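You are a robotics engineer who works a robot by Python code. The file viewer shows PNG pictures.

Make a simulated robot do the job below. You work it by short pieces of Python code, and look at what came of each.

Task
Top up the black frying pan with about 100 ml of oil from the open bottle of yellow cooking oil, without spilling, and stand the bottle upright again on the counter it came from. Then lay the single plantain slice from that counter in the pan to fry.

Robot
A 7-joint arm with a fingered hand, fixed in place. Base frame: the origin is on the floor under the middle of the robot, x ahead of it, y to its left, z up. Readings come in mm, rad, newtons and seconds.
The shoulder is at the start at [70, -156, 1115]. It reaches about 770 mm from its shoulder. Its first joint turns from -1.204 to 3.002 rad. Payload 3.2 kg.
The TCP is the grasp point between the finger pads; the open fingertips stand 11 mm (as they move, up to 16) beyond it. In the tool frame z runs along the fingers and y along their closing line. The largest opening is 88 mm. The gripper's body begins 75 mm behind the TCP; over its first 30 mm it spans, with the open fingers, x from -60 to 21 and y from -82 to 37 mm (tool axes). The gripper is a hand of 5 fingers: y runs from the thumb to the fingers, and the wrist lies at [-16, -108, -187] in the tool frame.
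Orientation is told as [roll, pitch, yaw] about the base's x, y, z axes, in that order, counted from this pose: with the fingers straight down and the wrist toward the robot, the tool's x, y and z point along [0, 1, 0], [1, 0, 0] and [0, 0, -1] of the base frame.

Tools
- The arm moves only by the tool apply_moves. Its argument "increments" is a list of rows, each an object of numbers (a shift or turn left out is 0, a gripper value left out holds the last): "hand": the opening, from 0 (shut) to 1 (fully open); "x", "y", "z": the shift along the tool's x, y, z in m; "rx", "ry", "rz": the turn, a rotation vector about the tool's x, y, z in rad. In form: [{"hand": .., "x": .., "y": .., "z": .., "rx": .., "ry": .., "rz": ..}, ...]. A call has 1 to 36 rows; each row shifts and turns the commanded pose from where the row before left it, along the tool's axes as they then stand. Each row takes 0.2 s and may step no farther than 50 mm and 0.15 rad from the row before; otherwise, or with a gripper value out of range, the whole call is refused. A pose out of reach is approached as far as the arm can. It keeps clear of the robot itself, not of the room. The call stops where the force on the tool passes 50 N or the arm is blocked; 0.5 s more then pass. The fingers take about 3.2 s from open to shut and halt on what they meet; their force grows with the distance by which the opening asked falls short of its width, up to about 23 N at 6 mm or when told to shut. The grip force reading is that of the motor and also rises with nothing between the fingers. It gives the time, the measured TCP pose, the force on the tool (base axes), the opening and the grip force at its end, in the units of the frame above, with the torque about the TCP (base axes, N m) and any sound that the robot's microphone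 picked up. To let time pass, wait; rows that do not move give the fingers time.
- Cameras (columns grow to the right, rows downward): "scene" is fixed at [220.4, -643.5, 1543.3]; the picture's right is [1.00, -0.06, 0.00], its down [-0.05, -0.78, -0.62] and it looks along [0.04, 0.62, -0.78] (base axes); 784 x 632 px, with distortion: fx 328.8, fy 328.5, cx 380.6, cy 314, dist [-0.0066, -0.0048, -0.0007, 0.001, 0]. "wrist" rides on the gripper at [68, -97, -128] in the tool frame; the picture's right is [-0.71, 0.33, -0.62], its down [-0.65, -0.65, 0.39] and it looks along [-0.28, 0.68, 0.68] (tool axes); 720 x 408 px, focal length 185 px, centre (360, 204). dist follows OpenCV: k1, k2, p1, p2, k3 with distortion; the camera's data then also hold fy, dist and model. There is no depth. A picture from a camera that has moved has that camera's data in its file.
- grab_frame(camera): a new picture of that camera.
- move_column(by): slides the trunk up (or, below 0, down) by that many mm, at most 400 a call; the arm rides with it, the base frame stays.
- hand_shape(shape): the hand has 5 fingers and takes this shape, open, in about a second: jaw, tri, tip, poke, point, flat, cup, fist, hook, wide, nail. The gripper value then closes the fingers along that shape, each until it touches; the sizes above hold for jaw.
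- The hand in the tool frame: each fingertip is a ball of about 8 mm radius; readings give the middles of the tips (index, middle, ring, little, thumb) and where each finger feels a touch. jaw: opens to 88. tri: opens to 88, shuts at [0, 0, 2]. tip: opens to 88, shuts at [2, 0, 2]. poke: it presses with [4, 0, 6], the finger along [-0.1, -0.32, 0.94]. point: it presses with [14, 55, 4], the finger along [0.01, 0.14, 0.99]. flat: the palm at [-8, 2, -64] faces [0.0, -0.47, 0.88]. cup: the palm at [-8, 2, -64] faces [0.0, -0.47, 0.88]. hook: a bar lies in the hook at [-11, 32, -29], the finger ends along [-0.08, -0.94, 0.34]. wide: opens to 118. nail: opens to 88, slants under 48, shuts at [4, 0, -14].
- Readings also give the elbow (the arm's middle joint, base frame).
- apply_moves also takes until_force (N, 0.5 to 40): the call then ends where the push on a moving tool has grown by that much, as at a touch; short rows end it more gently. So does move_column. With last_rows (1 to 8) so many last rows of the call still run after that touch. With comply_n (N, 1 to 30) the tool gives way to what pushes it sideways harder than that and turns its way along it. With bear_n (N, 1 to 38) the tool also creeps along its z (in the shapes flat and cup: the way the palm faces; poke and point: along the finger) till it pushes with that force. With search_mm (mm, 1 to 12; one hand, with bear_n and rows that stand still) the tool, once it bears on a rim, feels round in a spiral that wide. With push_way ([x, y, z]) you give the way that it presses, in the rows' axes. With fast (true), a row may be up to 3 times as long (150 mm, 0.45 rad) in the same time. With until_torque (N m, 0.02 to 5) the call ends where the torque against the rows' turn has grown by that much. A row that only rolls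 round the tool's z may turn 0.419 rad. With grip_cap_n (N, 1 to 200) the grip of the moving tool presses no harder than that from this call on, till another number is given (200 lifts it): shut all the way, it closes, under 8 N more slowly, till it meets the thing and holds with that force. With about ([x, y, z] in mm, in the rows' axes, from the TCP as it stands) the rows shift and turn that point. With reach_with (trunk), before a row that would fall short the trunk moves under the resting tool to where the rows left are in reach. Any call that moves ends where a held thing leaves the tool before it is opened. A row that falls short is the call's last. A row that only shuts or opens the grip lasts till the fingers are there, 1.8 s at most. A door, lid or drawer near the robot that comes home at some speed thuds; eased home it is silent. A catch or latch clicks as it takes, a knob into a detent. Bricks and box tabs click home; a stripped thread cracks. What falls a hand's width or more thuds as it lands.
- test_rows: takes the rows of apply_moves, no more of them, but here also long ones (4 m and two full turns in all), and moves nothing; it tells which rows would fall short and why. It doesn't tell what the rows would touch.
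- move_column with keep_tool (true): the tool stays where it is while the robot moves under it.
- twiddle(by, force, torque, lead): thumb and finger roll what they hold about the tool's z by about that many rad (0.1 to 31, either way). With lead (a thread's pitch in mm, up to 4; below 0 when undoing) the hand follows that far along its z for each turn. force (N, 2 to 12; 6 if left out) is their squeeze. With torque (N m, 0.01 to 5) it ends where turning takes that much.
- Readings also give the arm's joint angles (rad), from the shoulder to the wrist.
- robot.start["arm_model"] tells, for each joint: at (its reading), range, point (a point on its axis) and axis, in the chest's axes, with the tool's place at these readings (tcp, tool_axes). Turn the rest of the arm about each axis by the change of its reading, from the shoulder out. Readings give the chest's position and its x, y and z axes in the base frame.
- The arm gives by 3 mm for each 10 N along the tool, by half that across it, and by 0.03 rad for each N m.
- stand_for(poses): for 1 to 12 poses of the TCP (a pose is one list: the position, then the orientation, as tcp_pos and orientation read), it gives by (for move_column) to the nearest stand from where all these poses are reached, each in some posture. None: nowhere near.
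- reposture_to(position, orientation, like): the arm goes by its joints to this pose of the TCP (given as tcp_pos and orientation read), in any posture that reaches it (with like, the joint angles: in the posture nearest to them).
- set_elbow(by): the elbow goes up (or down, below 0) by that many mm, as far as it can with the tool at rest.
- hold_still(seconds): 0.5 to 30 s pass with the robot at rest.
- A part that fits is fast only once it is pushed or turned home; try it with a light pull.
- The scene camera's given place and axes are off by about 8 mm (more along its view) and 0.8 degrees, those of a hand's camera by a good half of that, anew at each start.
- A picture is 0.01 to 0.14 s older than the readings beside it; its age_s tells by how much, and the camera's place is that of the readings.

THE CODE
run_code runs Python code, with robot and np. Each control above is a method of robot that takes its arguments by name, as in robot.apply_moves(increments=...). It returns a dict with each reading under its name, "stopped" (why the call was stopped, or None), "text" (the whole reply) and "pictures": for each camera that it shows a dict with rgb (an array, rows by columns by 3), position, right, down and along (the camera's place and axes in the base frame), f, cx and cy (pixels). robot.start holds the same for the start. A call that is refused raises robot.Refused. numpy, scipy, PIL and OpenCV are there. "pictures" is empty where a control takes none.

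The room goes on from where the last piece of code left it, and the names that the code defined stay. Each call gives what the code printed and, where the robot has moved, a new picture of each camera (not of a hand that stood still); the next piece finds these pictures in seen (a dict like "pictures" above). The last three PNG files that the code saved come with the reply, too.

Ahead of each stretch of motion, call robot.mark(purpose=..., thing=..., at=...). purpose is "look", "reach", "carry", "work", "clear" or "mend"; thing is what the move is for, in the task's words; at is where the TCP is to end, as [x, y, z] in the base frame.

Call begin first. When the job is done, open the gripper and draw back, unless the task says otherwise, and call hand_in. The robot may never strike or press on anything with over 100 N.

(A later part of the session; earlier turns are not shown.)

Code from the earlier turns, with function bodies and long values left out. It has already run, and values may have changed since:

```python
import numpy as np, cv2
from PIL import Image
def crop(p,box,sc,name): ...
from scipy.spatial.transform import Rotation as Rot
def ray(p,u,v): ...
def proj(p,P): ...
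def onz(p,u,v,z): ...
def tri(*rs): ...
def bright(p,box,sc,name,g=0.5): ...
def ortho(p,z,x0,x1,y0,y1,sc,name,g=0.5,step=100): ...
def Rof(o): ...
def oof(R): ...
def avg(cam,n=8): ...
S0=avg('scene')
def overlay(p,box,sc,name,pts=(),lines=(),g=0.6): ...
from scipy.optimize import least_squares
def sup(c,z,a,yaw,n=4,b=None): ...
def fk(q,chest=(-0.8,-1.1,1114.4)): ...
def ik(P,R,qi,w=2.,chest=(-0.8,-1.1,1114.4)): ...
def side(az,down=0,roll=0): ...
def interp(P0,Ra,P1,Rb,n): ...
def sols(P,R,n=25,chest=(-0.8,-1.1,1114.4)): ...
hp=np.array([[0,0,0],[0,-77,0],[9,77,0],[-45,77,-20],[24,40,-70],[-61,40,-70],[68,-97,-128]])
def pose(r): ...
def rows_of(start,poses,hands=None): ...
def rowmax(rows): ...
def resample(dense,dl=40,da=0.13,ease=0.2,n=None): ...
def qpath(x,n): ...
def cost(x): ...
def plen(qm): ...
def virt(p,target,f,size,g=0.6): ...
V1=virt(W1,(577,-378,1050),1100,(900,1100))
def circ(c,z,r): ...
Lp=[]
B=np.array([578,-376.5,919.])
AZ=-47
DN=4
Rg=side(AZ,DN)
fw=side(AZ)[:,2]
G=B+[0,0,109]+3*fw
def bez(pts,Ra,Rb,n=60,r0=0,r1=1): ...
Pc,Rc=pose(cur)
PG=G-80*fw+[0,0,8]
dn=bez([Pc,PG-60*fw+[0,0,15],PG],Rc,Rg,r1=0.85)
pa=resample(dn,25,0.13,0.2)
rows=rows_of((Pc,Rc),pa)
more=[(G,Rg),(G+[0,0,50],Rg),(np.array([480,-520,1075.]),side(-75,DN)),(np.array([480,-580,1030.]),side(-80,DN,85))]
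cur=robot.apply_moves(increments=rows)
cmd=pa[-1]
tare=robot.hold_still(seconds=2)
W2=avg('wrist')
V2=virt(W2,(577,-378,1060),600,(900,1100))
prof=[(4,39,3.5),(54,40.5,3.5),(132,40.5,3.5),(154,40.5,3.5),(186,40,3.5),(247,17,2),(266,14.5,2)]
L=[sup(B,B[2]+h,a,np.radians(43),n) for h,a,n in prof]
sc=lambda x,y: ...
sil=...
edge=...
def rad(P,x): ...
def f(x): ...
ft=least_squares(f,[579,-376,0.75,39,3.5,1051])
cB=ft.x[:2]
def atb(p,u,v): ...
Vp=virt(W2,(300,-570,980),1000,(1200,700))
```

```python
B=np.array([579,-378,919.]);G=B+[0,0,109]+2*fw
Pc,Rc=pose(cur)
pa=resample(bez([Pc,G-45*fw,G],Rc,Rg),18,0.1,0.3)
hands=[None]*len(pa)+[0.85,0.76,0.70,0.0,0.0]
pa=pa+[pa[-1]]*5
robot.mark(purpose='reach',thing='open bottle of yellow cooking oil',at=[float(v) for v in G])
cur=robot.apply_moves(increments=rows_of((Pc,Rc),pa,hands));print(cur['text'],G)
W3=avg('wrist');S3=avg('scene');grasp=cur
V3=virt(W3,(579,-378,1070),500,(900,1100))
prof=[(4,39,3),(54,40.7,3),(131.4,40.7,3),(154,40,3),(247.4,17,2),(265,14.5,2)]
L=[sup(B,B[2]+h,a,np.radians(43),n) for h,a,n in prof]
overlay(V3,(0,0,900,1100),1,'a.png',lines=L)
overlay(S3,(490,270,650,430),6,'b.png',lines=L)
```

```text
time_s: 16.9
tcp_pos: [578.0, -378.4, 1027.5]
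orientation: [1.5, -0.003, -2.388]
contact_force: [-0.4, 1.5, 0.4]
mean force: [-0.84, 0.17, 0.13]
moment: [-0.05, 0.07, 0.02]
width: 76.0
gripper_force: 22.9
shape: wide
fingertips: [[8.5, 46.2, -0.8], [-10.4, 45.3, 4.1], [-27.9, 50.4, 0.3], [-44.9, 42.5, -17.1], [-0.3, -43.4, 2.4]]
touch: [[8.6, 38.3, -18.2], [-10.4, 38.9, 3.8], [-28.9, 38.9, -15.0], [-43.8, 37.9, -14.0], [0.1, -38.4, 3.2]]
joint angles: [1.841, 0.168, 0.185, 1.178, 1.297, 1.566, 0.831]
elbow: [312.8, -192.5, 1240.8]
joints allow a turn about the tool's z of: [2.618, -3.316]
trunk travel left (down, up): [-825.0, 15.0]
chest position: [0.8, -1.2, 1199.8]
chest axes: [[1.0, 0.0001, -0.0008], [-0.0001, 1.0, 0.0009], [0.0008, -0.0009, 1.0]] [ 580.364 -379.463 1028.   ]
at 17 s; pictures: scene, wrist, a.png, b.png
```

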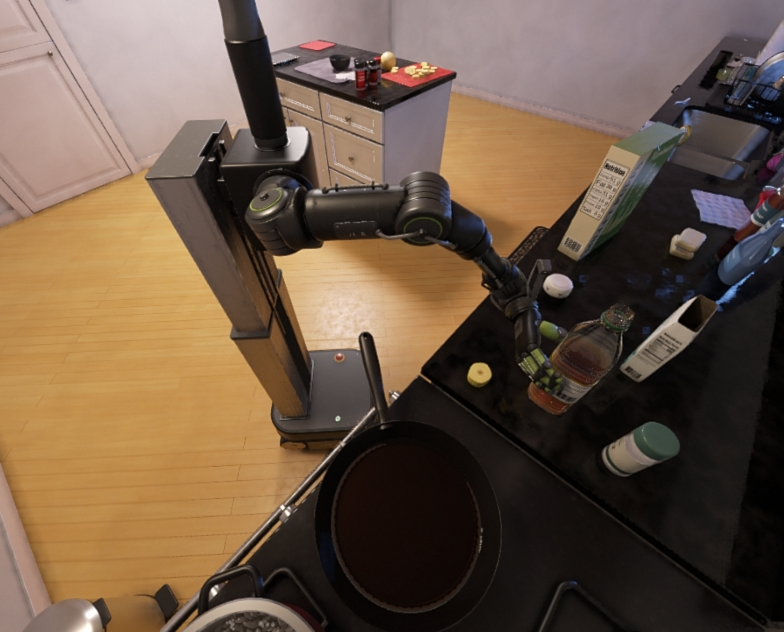

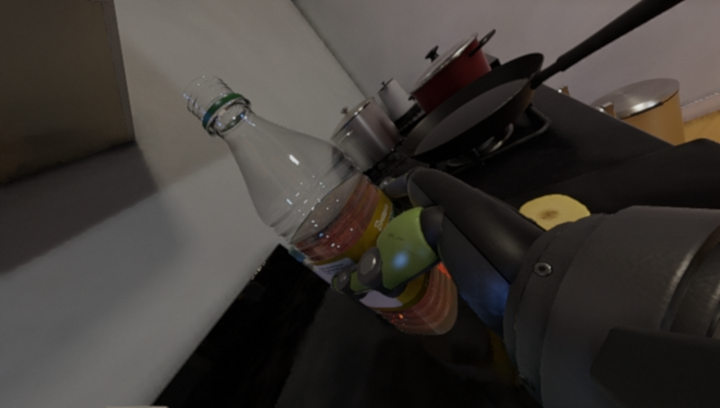

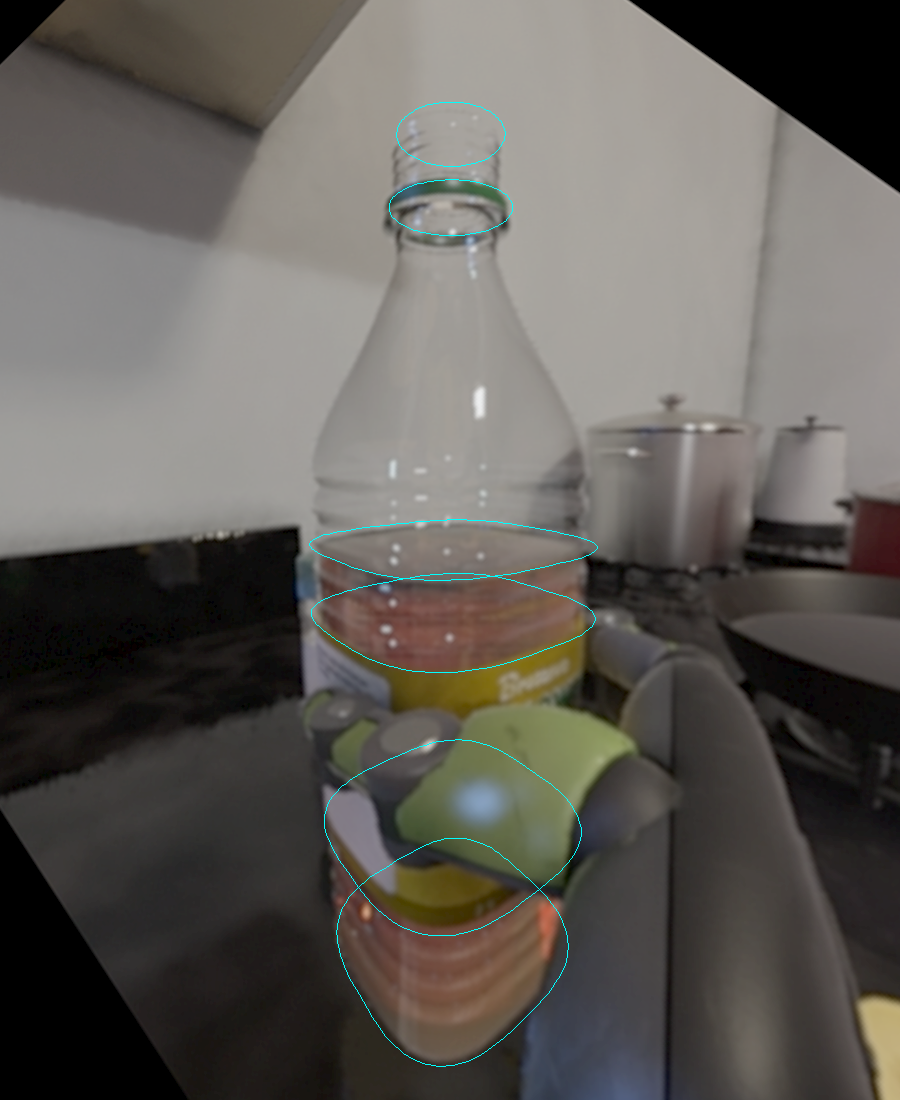

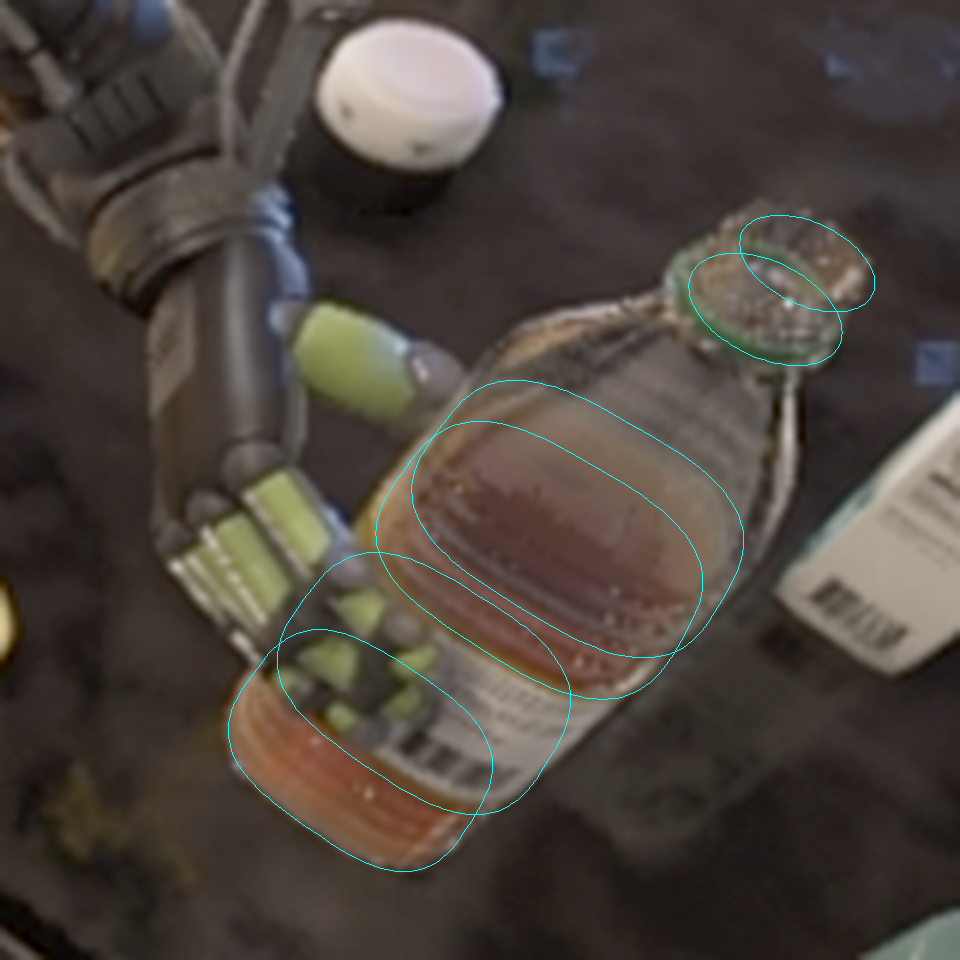

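```python
def apply_rows(c,rows):
    P,R=c
    for r_ in rows:
        P=P+R@np.array([r_.get(k,0) for k in 'xyz'])*1000;R=R@Rot.from_rotvec([r_.get(k,0) for k in('rx','ry','rz')]).as_matrix()
    return P,R
cmd=apply_rows(cmd,rows_of((Pc,Rc),pa,hands));cmd_grasp=cmd;print(cmd[0],oof(cmd[1]))
def go(poses,hands=None,**kw):
    global cmd,cur
    rows=rows_of(cmd,poses,hands);cur=robot.apply_moves(increments=rows,**kw)
    cmd=poses[-1] if not cur['stopped'] else pose(cur)
    return cur
def brief(r): print({k:r[k] for k in ('stopped','time_s','tcp_pos','orientation','contact_force','mean force','moment','width','gripper_force','touch','elbow','joint angles') if k in r},[l for l in r['text'].split('\n') if 'sound' in l or 'hear' in l or 'short' in l])
Pg,Rgm=pose(grasp)
Bt=Rgm.T@(np.array([579,-377.5,919.])-Pg);Ut=Rgm.T@np.array([0,0,1.]);Mt=Bt+264*Ut;print(Bt,Ut,Mt)
hh=[0,6,172,180,187.7,199.7,213.2,226.4,237.7,264];aa=[33,38.8,38.8,37.5,35.3,29.7,22.5,16.6,13.3,12.8];nn=[3,3,3,2.8,2.6,2.3,2.1,2,2,2]
gx,gy,gz=np.meshgrid(np.arange(-39.5,40,1.),np.arange(-39.5,40,1.),np.arange(0.5,264,1.),indexing='ij')
n_=np.interp(gz,hh,nn);ins=(abs(gx)**n_+abs(gy)**n_)**(1/n_)<np.interp(gz,hh,aa)
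vx,vz=gx[ins],gz[ins];print('total',len(vx)/1000,'held',(vz<153).sum()/1000)
def held(th):
    t=np.radians(th);return ((vz*np.cos(t)-vx*np.sin(t))<264*np.cos(t)-12.8*np.sin(t)).sum()/1000
print([(t,round(held(t))) for t in range(56,86,2)])
robot.mark(purpose='carry',thing='open bottle of yellow cooking oil',at=[450,-460,1025])
go(resample(bez([cmd[0],cmd[0]+[0,0,30]],cmd[1],cmd[1]),10,0.1,0.3));brief(cur)
w0=robot.hold_still(seconds=5);brief(w0)
W4=avg('wrist');lift=w0
```

```text
[ 578.151 -379.925 1027.633] [ 1.499  0.003 -2.391]
[-108.222   -1.671    7.703] [ 0.997  0.003 -0.071] [155.116  -0.879 -10.972]
total 1100.756 held 812.224
[(56, 1090), (58, 1087), (60, 1082), (62, 1075), (64, 1065), (66, 1052), (68, 1036), (70, 1016), (72, 991), (74, 958), (76, 916), (78, 859), (80, 781), (82, 693), (84, 602)]
{'stopped': None, 'time_s': 19.2, 'tcp_pos': [577.9, -378.9, 1058.3], 'orientation': [1.501, 0.0, -2.391], 'contact_force': [0.7, -0.3, -8.3], 'moment': [0.04, 0.01, 0.01], 'width': 74.7, 'gripper_force': 23.1, 'touch': [[9.2, 37.9, -18.1], [-10.7, 38.5, 4.2], [-29.5, 36.0, -16.3], [-44.4, 37.6, -15.0], [-1.4, -38.5, 2.6]], 'elbow': [308.4, -195.1, 1264.1], 'joint angles': [1.948, 0.182, 0.185, 1.258, 1.297, 1.578, 0.805]} []
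{'stopped': None, 'time_s': 24.2, 'tcp_pos': [577.8, -379.2, 1058.3], 'orientation': [1.501, -0.001, -2.391], 'contact_force': [0.3, 0.6, -6.5], 'mean force': [0.0, -0.06, -7.74], 'moment': [0.01, -0.02, 0.0], 'width': 71.5, 'gripper_force': 22.9, 'touch': [[10.6, 38.6, -17.6], [-10.7, 39.2, 3.7], [-29.1, 38.2, -15.9], [-45.3, 37.7, -15.6], [-2.3, -37.8, 2.7]], 'elbow': [306.7, -196.3, 1264.8], 'joint angles': [1.95, 0.182, 0.185, 1.26, 1.297, 1.578, 0.805]} []
at 24 s; pictures: scene, wrist
```

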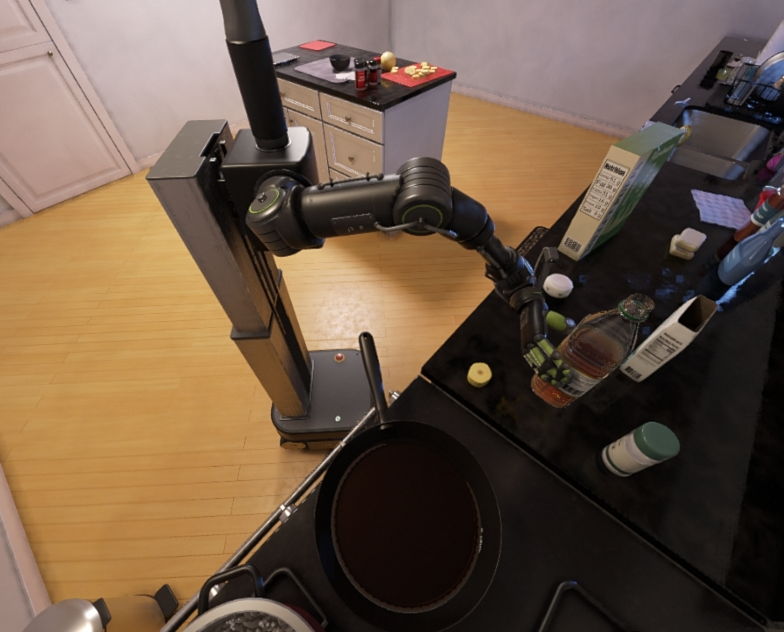

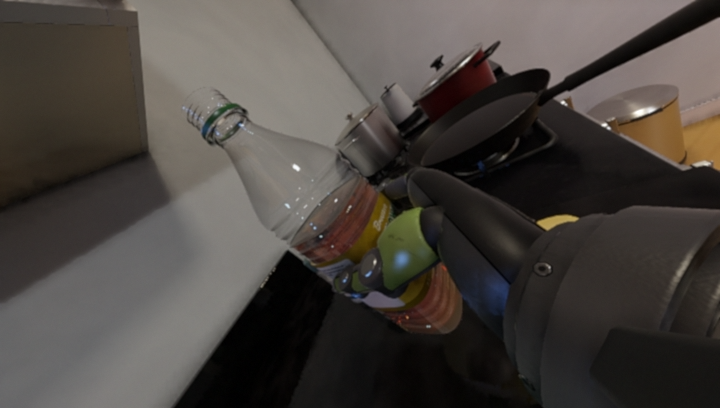

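```python
print(grasp['fingertips'],w0['fingertips'],sep='\n')
W4b=dict(W3);W4b['rgb']=W4['rgb']
V4=virt(W4b,(579,-378,1070),500,(900,1100))
overlay(V4,(200,0,700,1100),1,'a.png',lines=L);overlay(V3,(200,0,700,1100),1,'b.png',lines=L)
Image.fromarray(np.hstack([np.array(Image.open('b.png')),np.array(Image.open('a.png'))])).save('a.png')
S4=avg('scene')
dP=pose(w0)[0]-Pg
overlay(S4,(490,270,670,430),6,'b.png',lines=[l+dP for l in L])
```

```text
[[8.5, 46.2, -0.8], [-10.4, 45.3, 4.1], [-27.9, 50.4, 0.3], [-44.9, 42.5, -17.1], [-0.3, -43.4, 2.4]]
[[9.2, 48.1, -1.4], [-10.3, 44.0, 3.1], [-27.7, 50.1, -1.3], [-45.3, 43.4, -17.8], [-2.3, -42.8, 3.8]]
at 24 s; pictures: a.png, b.png
```

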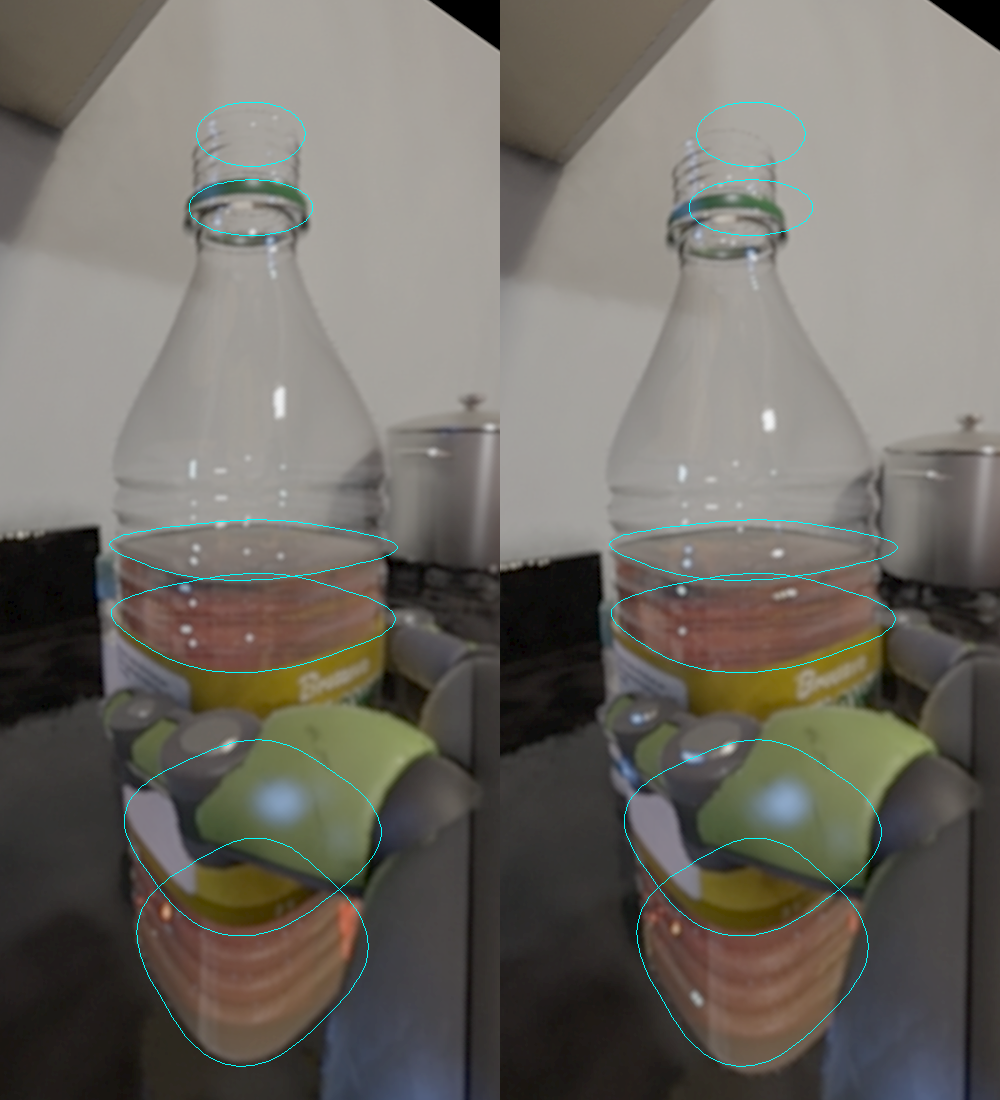

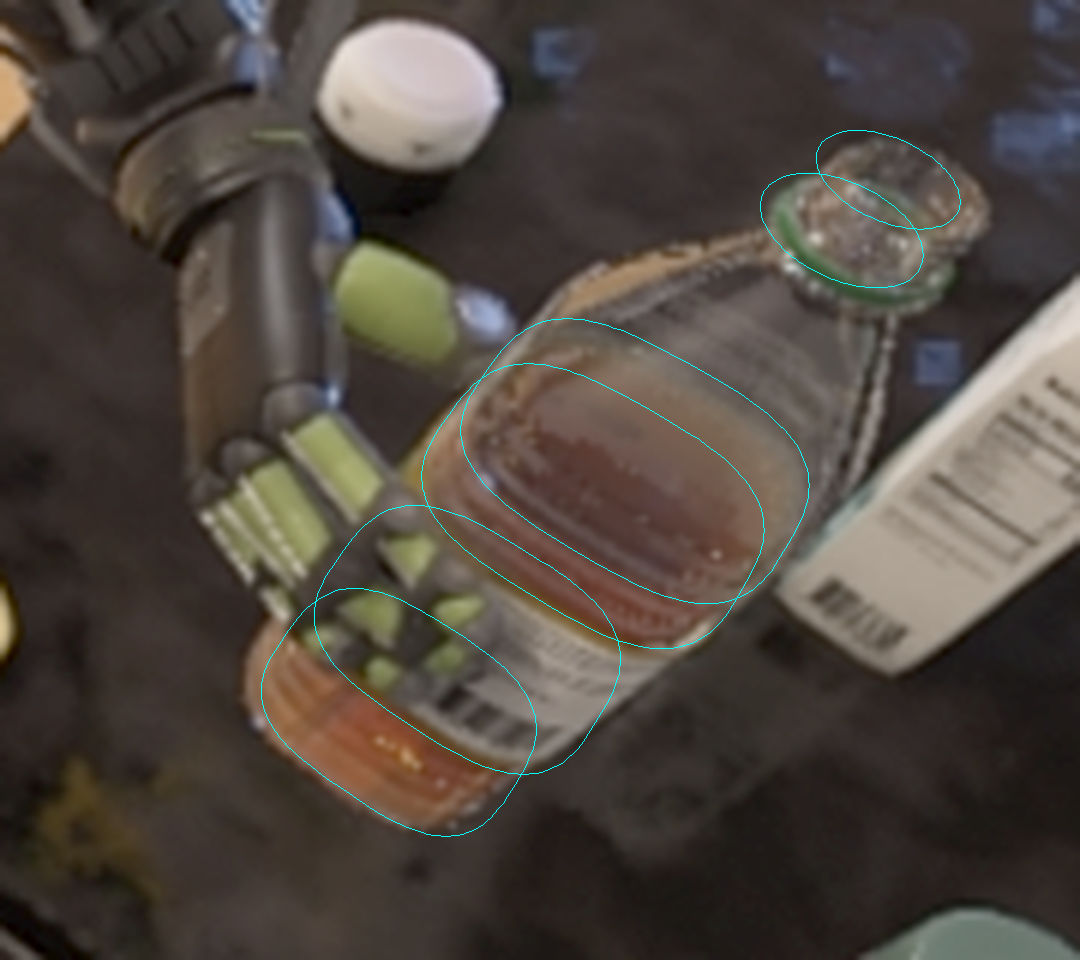

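```python
def green(p,box):
    a=p['rgb'][box[1]:box[3],box[0]:box[2]].astype(float);w=np.clip(a[...,1]-np.maximum(a[...,0],a[...,2])-6,0,None)
    Y,X=np.mgrid[box[1]:box[3],box[0]:box[2]];return np.array([(w*X).sum(),(w*Y).sum()])/w.sum()
r=robot.hold_still(seconds=3);brief(r);w0b=r
W5=avg('wrist',4)
for w in (W3,W4,W5): print(green(w,(180,70,270,160)))
r3=tri(ray(V3,447,209),ray(S3,490+751/6-.5,270+302/6-.5));print(r3)
V4r=dict(V4);V4r['position']=W4['position']
r4=tri(ray(V4r,427,222),ray(S4,490+863/6-.5,270+242/6-.5));print(r4,r4[0]-dP-r3[0],Rgm.T@(r4[0]-dP-r3[0]))
Image.fromarray(np.hstack([cv2.resize(w['rgb'][60:350,160:480],None,fx=2.5,fy=2.5) for w in (W4,W5)])).save('a.png')
Vp=virt(W4,(280,-570,980),1000,(1000,600))
overlay(Vp,(0,0,1000,600),1,'b.png',lines=[circ((267,-573),982,136),circ((267,-573),950,113)],g=0.5)
```

```text
{'stopped': None, 'time_s': 27.2, 'tcp_pos': [577.8, -379.2, 1058.3], 'orientation': [1.501, -0.001, -2.391], 'contact_force': [0.6, -0.6, -6.7], 'mean force': [0.08, 0.03, -7.69], 'moment': [0.02, 0.03, 0.0], 'width': 68.6, 'gripper_force': 22.7, 'touch': [[10.0, 37.9, -17.0], [-10.2, 39.3, 3.7], [-28.7, 36.5, -16.3], None, [0.7, -38.4, 3.5]], 'elbow': [306.7, -196.3, 1264.8], 'joint angles': [1.95, 0.182, 0.185, 1.26, 1.297, 1.578, 0.805]} []
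[225.393  99.87 ]
[223.237 109.857]
[224.239 107.182]
(array([ 579.136, -374.26 , 1164.627]), [0.6, 0.6])
(array([ 586.054, -379.872, 1193.977]), [0.6, 0.6]) [ 7.119 -4.812 -1.449] [-0.847 -1.903  8.461]
at 27 s; pictures: scene, wrist, a.png, b.png
```

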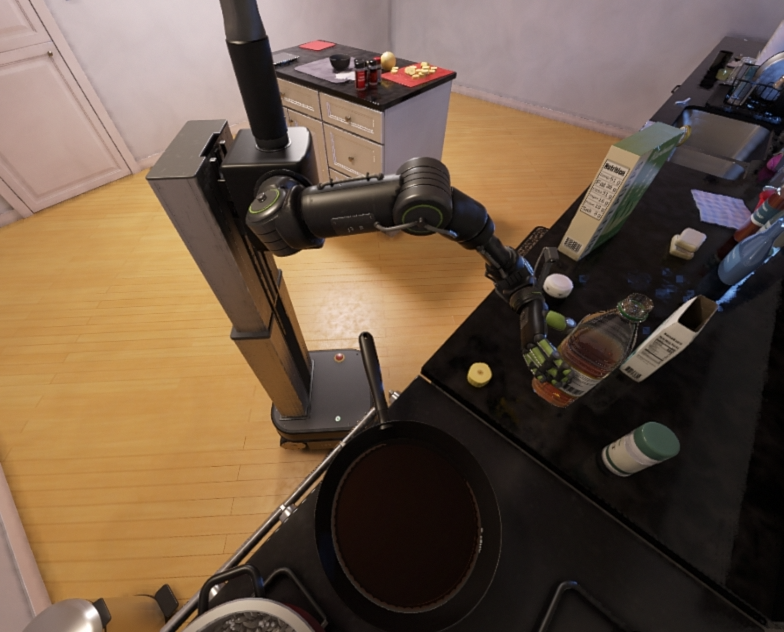

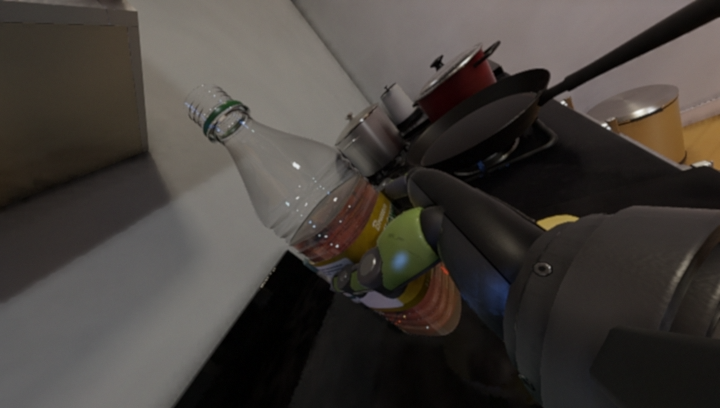

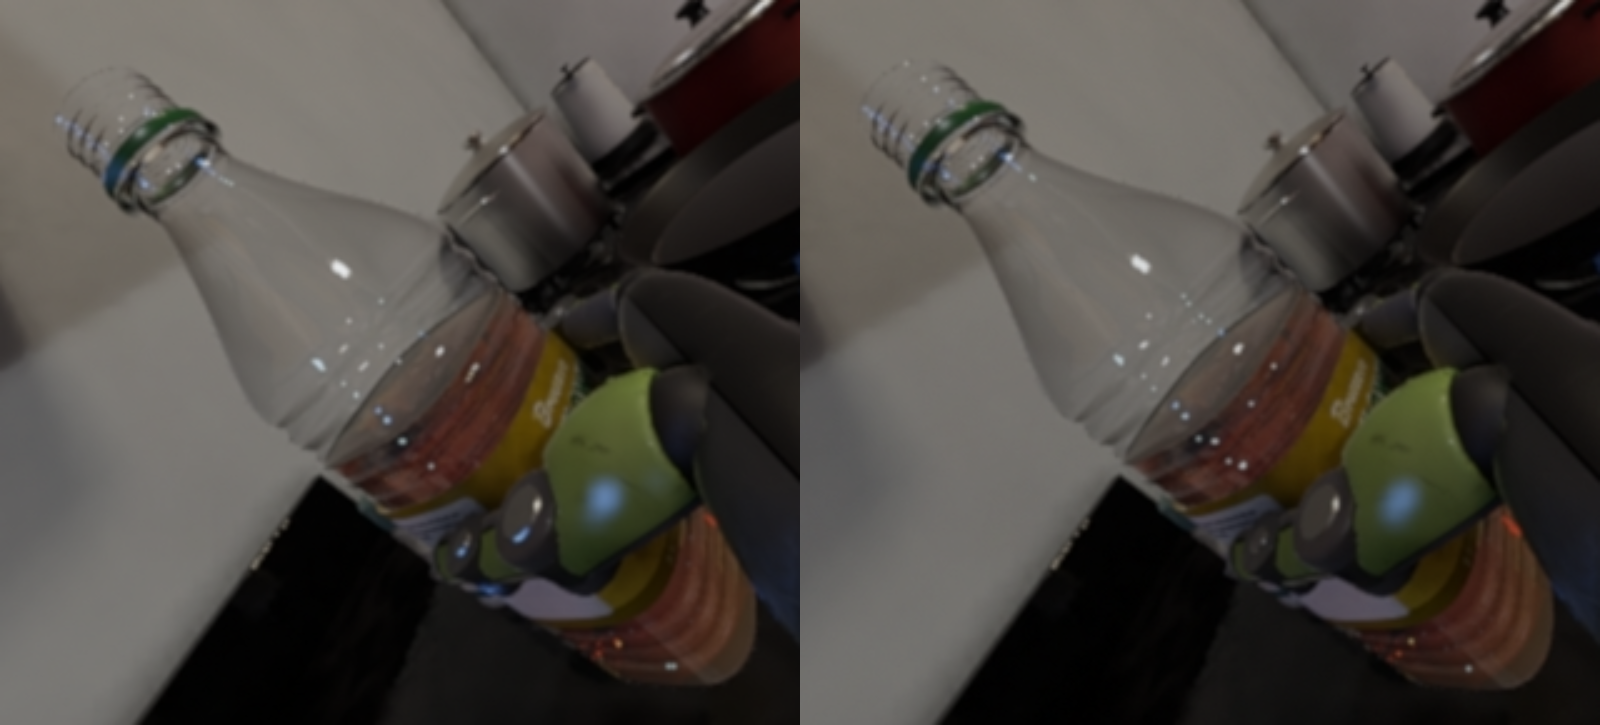

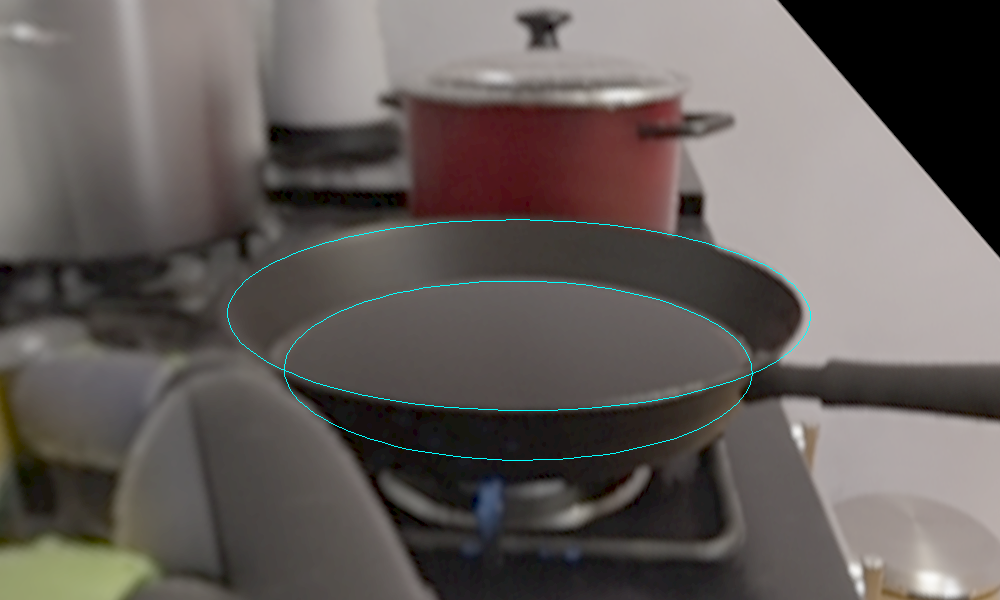

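```python
print(w0b['fingertips'])
PAN=np.array([268,-574.]);AZP=-58
Ut=np.array([1,-0.006,-0.025]);Ut/=np.linalg.norm(Ut);Mt=np.array([0,-0.5,0.5])+154.5*Ut
pd=np.array([np.cos(np.radians(AZP-90)),np.sin(np.radians(AZP-90))])
def pourpose(th):
    R=side(AZP,1.5,th);z=np.interp(th,[50,55,60,70,75,80,85,90],[1147,1131,1114,1077,1064,1057,1051,1046])
    M=np.r_[PAN-pd*np.interp(th,[50,70,90],[62,55,55]),z];return M-R@Mt,R
def bpts():
    e1=np.array([0,1.,0]);e2=np.cross(Ut,e1);out=[]
    for h in np.arange(0,265,8.):
        s_=sup((0,0),0,np.interp(h,hh,aa)+1.5,0,np.interp(h,hh,nn))[::5];out.append(Mt+(h-264)*Ut+s_[:,:1]*e1+s_[:,1:2]*e2)
    return np.vstack(out)
BP=bpts();HP=np.array([[x,y,z] for x in(-61,-20,24) for y,z in[(60,8),(60,-40),(45,-70),(0,-110)]])
def clear(p,R):
    o_=[]
    for A in (BP,HP):
        A=A@R.T+p;o_+=[A[:,2].min()-920,np.hypot(np.linalg.norm(A[:,:2]-PAN,axis=1)-137,A[:,2]-982).min()]
    return np.round(o_)
Pe,Re=pourpose(55)
pa=resample(bez([cmd[0],(cmd[0]+Pe)/2+[0,0,22],Pe],cmd[1],Re),14,0.07,0.25)
for p,R in pa[::2]: print(p.round(),clear(p,R))
for th in (60,70,75,80,85): print(th,pourpose(th)[0].round(),clear(*pourpose(th)))
t=robot.test_rows(increments=rows_of(cmd,pa+[pourpose(70),pourpose(88)]))['text'];print(len(pa),t)
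if t.startswith('every'):
    robot.mark(purpose='carry',thing='open bottle of yellow cooking oil',at=[float(v) for v in Pe])
    go(pa);brief(cur);print(cur['fingertips'])
    W6=avg('wrist',4);print(green(W6,(180,70,270,160)))
```

```text
[[9.2, 47.6, -0.5], [-10.1, 44.0, 3.7], [-27.6, 50.0, -0.7], [-46.1, 48.9, -21.2], [0.0, -43.1, 2.9]]
[ 577. -381. 1058.] [ 27. 186.  76. 163.]
[ 568. -386. 1059.] [ 27. 180.  74. 157.]
[ 550. -397. 1061.] [ 27. 165.  70. 144.]
[ 528. -411. 1062.] [ 27. 146.  65. 124.]
[ 507. -424. 1061.] [ 27. 125.  60. 104.]
[ 486. -437. 1058.] [ 28. 102.  54.  85.]
[ 464. -451. 1054.] [28. 79. 48. 61.]
[ 443. -464. 1048.] [29. 56. 42. 39.]
[ 430. -472. 1043.] [30. 42. 38. 27.]
[ 425. -475. 1041.] [30. 37. 37. 24.]
60 [ 430. -472. 1036.] [30. 34. 33. 14.]
70 [ 437. -468. 1023.] [30. 20. 26. 21.]
75 [ 441. -465. 1023.] [37. 17. 29. 31.]
80 [ 443. -464. 1029.] [51. 19. 39. 37.]
85 [ 445. -463. 1036.] [67. 21. 51. 43.]
19 every row is in reach
fingertips at the last pose, as now bent (base frame): [[436.0, -467.0, 995.0], [454.0, -461.0, 997.0], [467.0, -447.0, 990.0], [471.0, -420.0, 992.0], [448.0, -464.0, 1084.0]]
{'stopped': None, 'time_s': 31.3, 'tcp_pos': [424.1, -474.7, 1041.3], 'orientation': [1.542, 0.961, -2.588], 'contact_force': [-1.4, 1.0, -7.6], 'moment': [-0.08, 0.17, -0.04], 'width': 67.6, 'gripper_force': 23.3, 'touch': [[9.5, 38.6, -17.1], [-9.4, 40.0, 3.9], [-27.7, 37.7, -15.1], None, [1.0, -37.1, 3.4]], 'elbow': [183.7, -324.4, 1347.4], 'joint angles': [2.644, 0.726, -0.108, 2.018, 1.073, 1.272, 1.696]} []
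[[8.8, 47.7, -1.3], [-9.1, 45.1, 4.1], [-27.1, 51.1, -1.6], [-46.1, 48.9, -21.2], [1.1, -43.2, 4.0]]
[220.636 107.605]
at 31 s; pictures: scene, wrist
```

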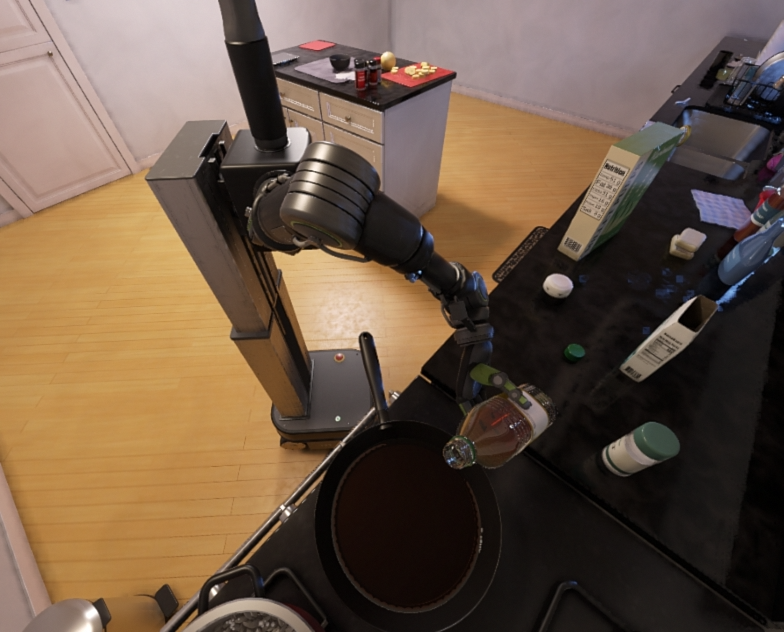

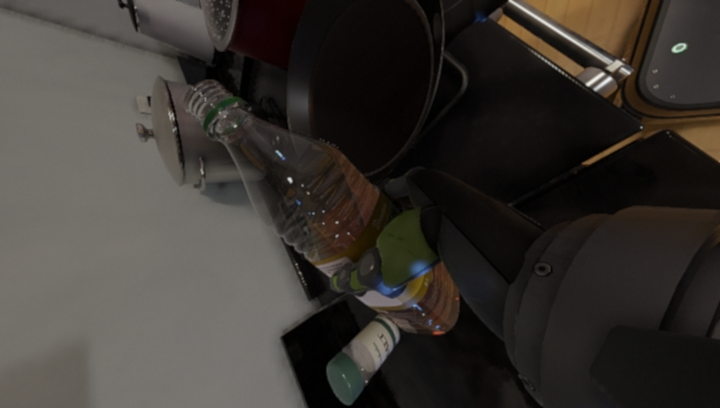

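```python
E1=np.array([0,1.,0]);E1=E1-Ut*(E1@Ut);E2=np.cross(Ut,E1)
def surfline(r,vol):
    p,R=pose(r);u=R@Ut;th=np.arccos(u[2]);hv=vz*np.cos(th)-vx*np.sin(th);lev=np.partition(hv,int(vol*1000))[int(vol*1000)]
    base=p+R@(Mt-264*Ut);out=[];H=np.arange(0,264.1,0.5);n=np.interp(H,hh,nn);a=np.interp(H,hh,aa)
    for t in np.linspace(0,2*np.pi,181):
        rr=a/(abs(np.cos(t))**n+abs(np.sin(t))**n)**(1/n)
        P=base+(H[:,None]*Ut+(rr*np.cos(t))[:,None]*E1+(rr*np.sin(t))[:,None]*E2)@R.T
        d=P[:,2]-base[2]-lev
        for i in np.nonzero(d[:-1]*d[1:]<0)[0]: out.append(P[i])
    return np.array(out),np.degrees(th)
def show(r,vols=(812,),n=3):
    W=avg('wrist',n);S=avg('scene',n);p,R=pose(r);M=p+R@Mt
    V=virt(W,p+R@(Mt*0.6)-[0,0,20],560,(800,640))
    pts=np.vstack([surfline(r,v)[0][::5] for v in vols]+[M[None]])
    overlay(V,(0,0,800,640),1,'a.png',g=0.5);overlay(V,(0,0,800,640),1,'b.png',pts,g=0.5)
    Image.fromarray(np.hstack([np.array(Image.open('a.png')),np.array(Image.open('b.png'))])).save('a.png')
    overlay(S,(390,370,590,550),5,'b.png',pts[::3].tolist()+[M],g=0.5)
    print('tilt',np.degrees(np.arccos((R@Ut)[2])),'mouth',M,'ring',green(W,(180,70,270,160)));return W,S
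W6,S6=show(cur);r55=cur
```

```text
tilt 54.71787138530732 mouth [ 317.643 -541.775 1130.941] ring [220.682 107.561]
at 31 s; pictures: a.png, b.png
```

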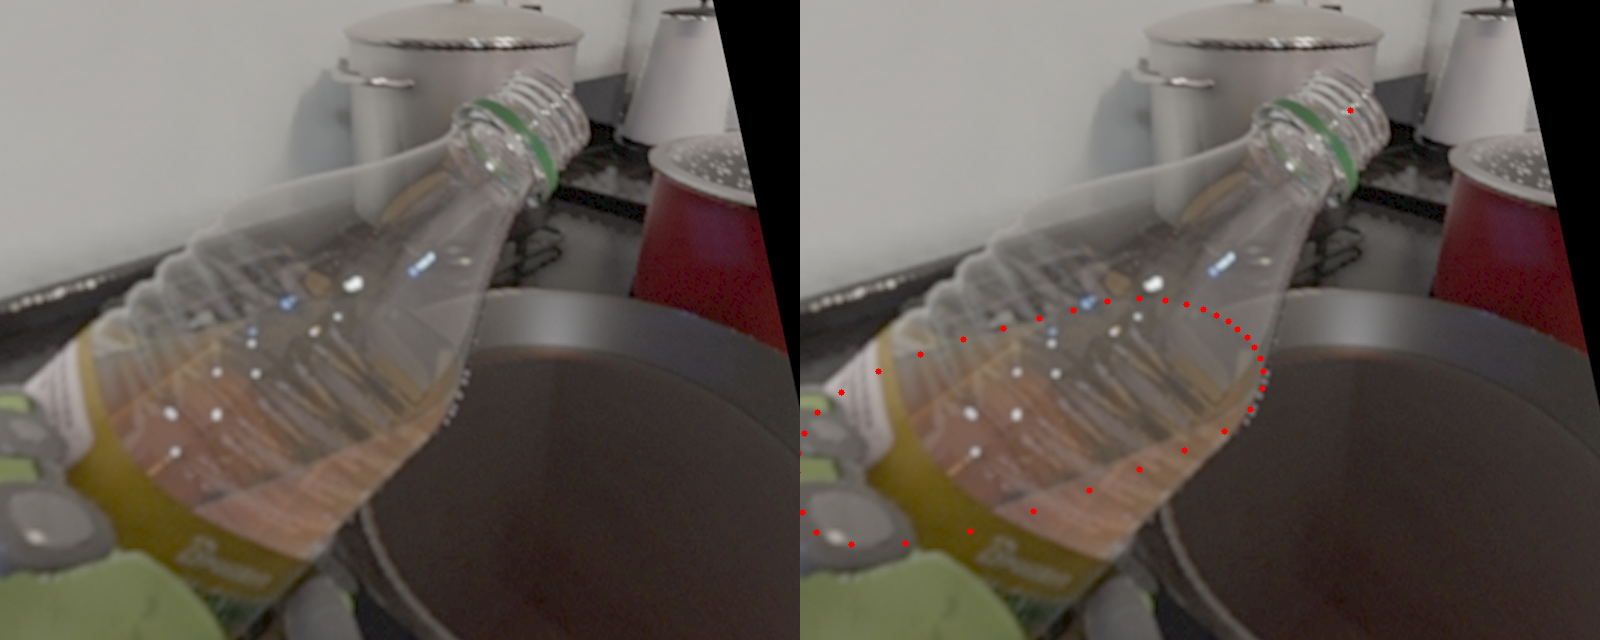

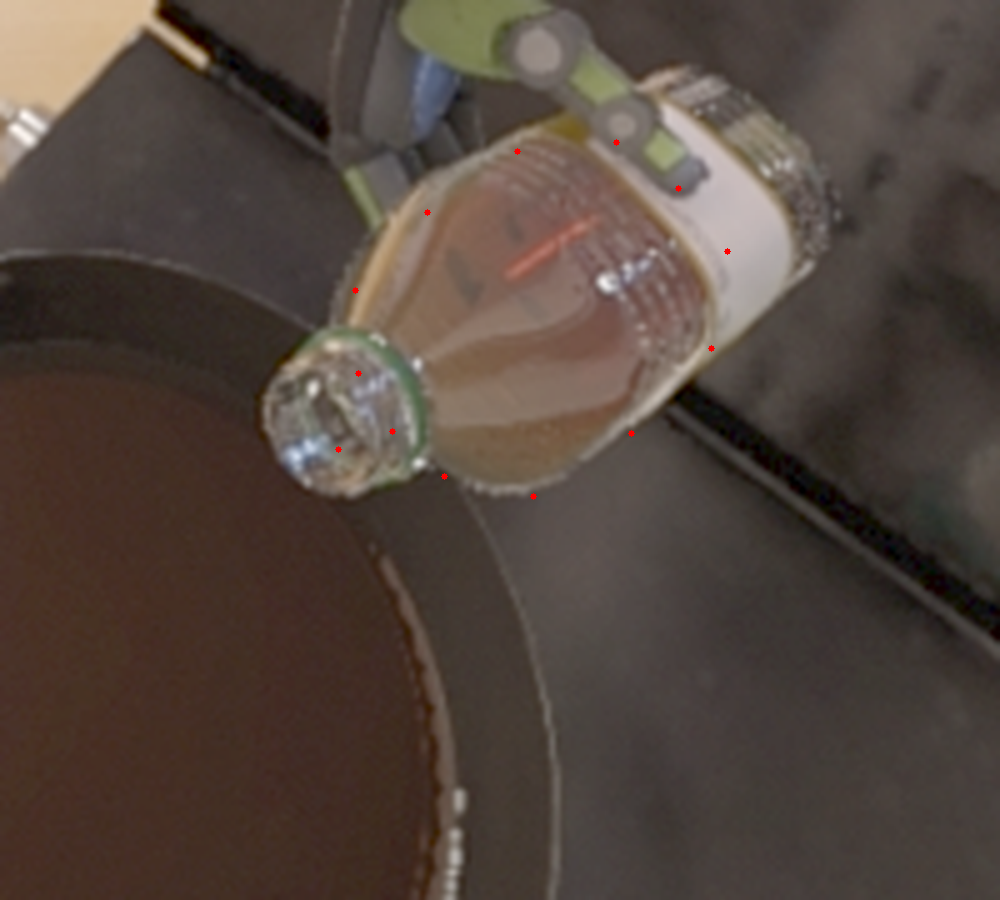

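```python
def pourpose(th):
    R=side(AZP,1.5,th);z=np.interp(th,[50,55,60,70,75,80,85,90],[1147,1131,1118,1086,1071,1060,1053,1048])
    M=np.r_[PAN-pd*np.interp(th,[55,60,70,78],[60,63,62,57]),z];return M-R@Mt,R
TH=55
def tilt(to,n,extra=0):
    global TH
    t=np.linspace(0,1,n+1)[1:];t=t*t*(3-2*t) if n>3 else t
    ps=[pourpose(TH+(to-TH)*u) for u in t];go(ps+[ps[-1]]*extra);TH=to;return cur
print([clear(*pourpose(t)) for t in (60,65,70,75,80)])
robot.mark(purpose='work',thing='pour about 100 ml of oil into the black frying pan',at=[float(v) for v in pourpose(82)[0]])
tilt(73,12);brief(cur)
w1=robot.hold_still(seconds=5);brief(w1)
W7,S7=show(w1)
```

```text
[array([34., 40., 37., 19.]), array([36., 36., 35., 20.]), array([39., 31., 35., 27.]), array([44., 25., 36., 33.]), array([54., 22., 42., 39.])]
{'stopped': None, 'time_s': 34.2, 'tcp_pos': [443.3, -462.1, 1030.2], 'orientation': [1.54, 1.271, -2.588], 'contact_force': [0.4, 0.1, -6.5], 'moment': [-0.06, 0.14, -0.01], 'width': 61.9, 'gripper_force': 23.0, 'touch': [[9.4, 36.8, -17.0], [-10.4, 38.8, 4.6], [-29.2, 38.8, -15.8], None, [-3.8, -37.8, 3.7]], 'elbow': [165.4, -341.1, 1337.4], 'joint angles': [2.71, 0.831, -0.108, 2.042, 0.962, 1.166, 1.901]} []
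{'stopped': None, 'time_s': 39.2, 'tcp_pos': [443.7, -462.5, 1030.1], 'orientation': [1.544, 1.273, -2.581], 'contact_force': [0.2, 0.0, -7.3], 'mean force': [-0.05, 0.02, -7.63], 'moment': [-0.05, 0.15, -0.01], 'width': 63.3, 'gripper_force': 22.8, 'touch': [[9.5, 37.0, -17.0], [-9.5, 38.6, 3.0], [-28.8, 38.7, -16.2], None, [-4.7, -36.7, 3.1]], 'elbow': [165.4, -341.1, 1337.4], 'joint angles': [2.712, 0.833, -0.11, 2.042, 0.96, 1.164, 1.902]} []
tilt 72.59389273321541 mouth [ 319.389 -541.458 1076.792] ring [211.782 118.829]
at 39 s; pictures: scene, wrist, a.png, b.png
```

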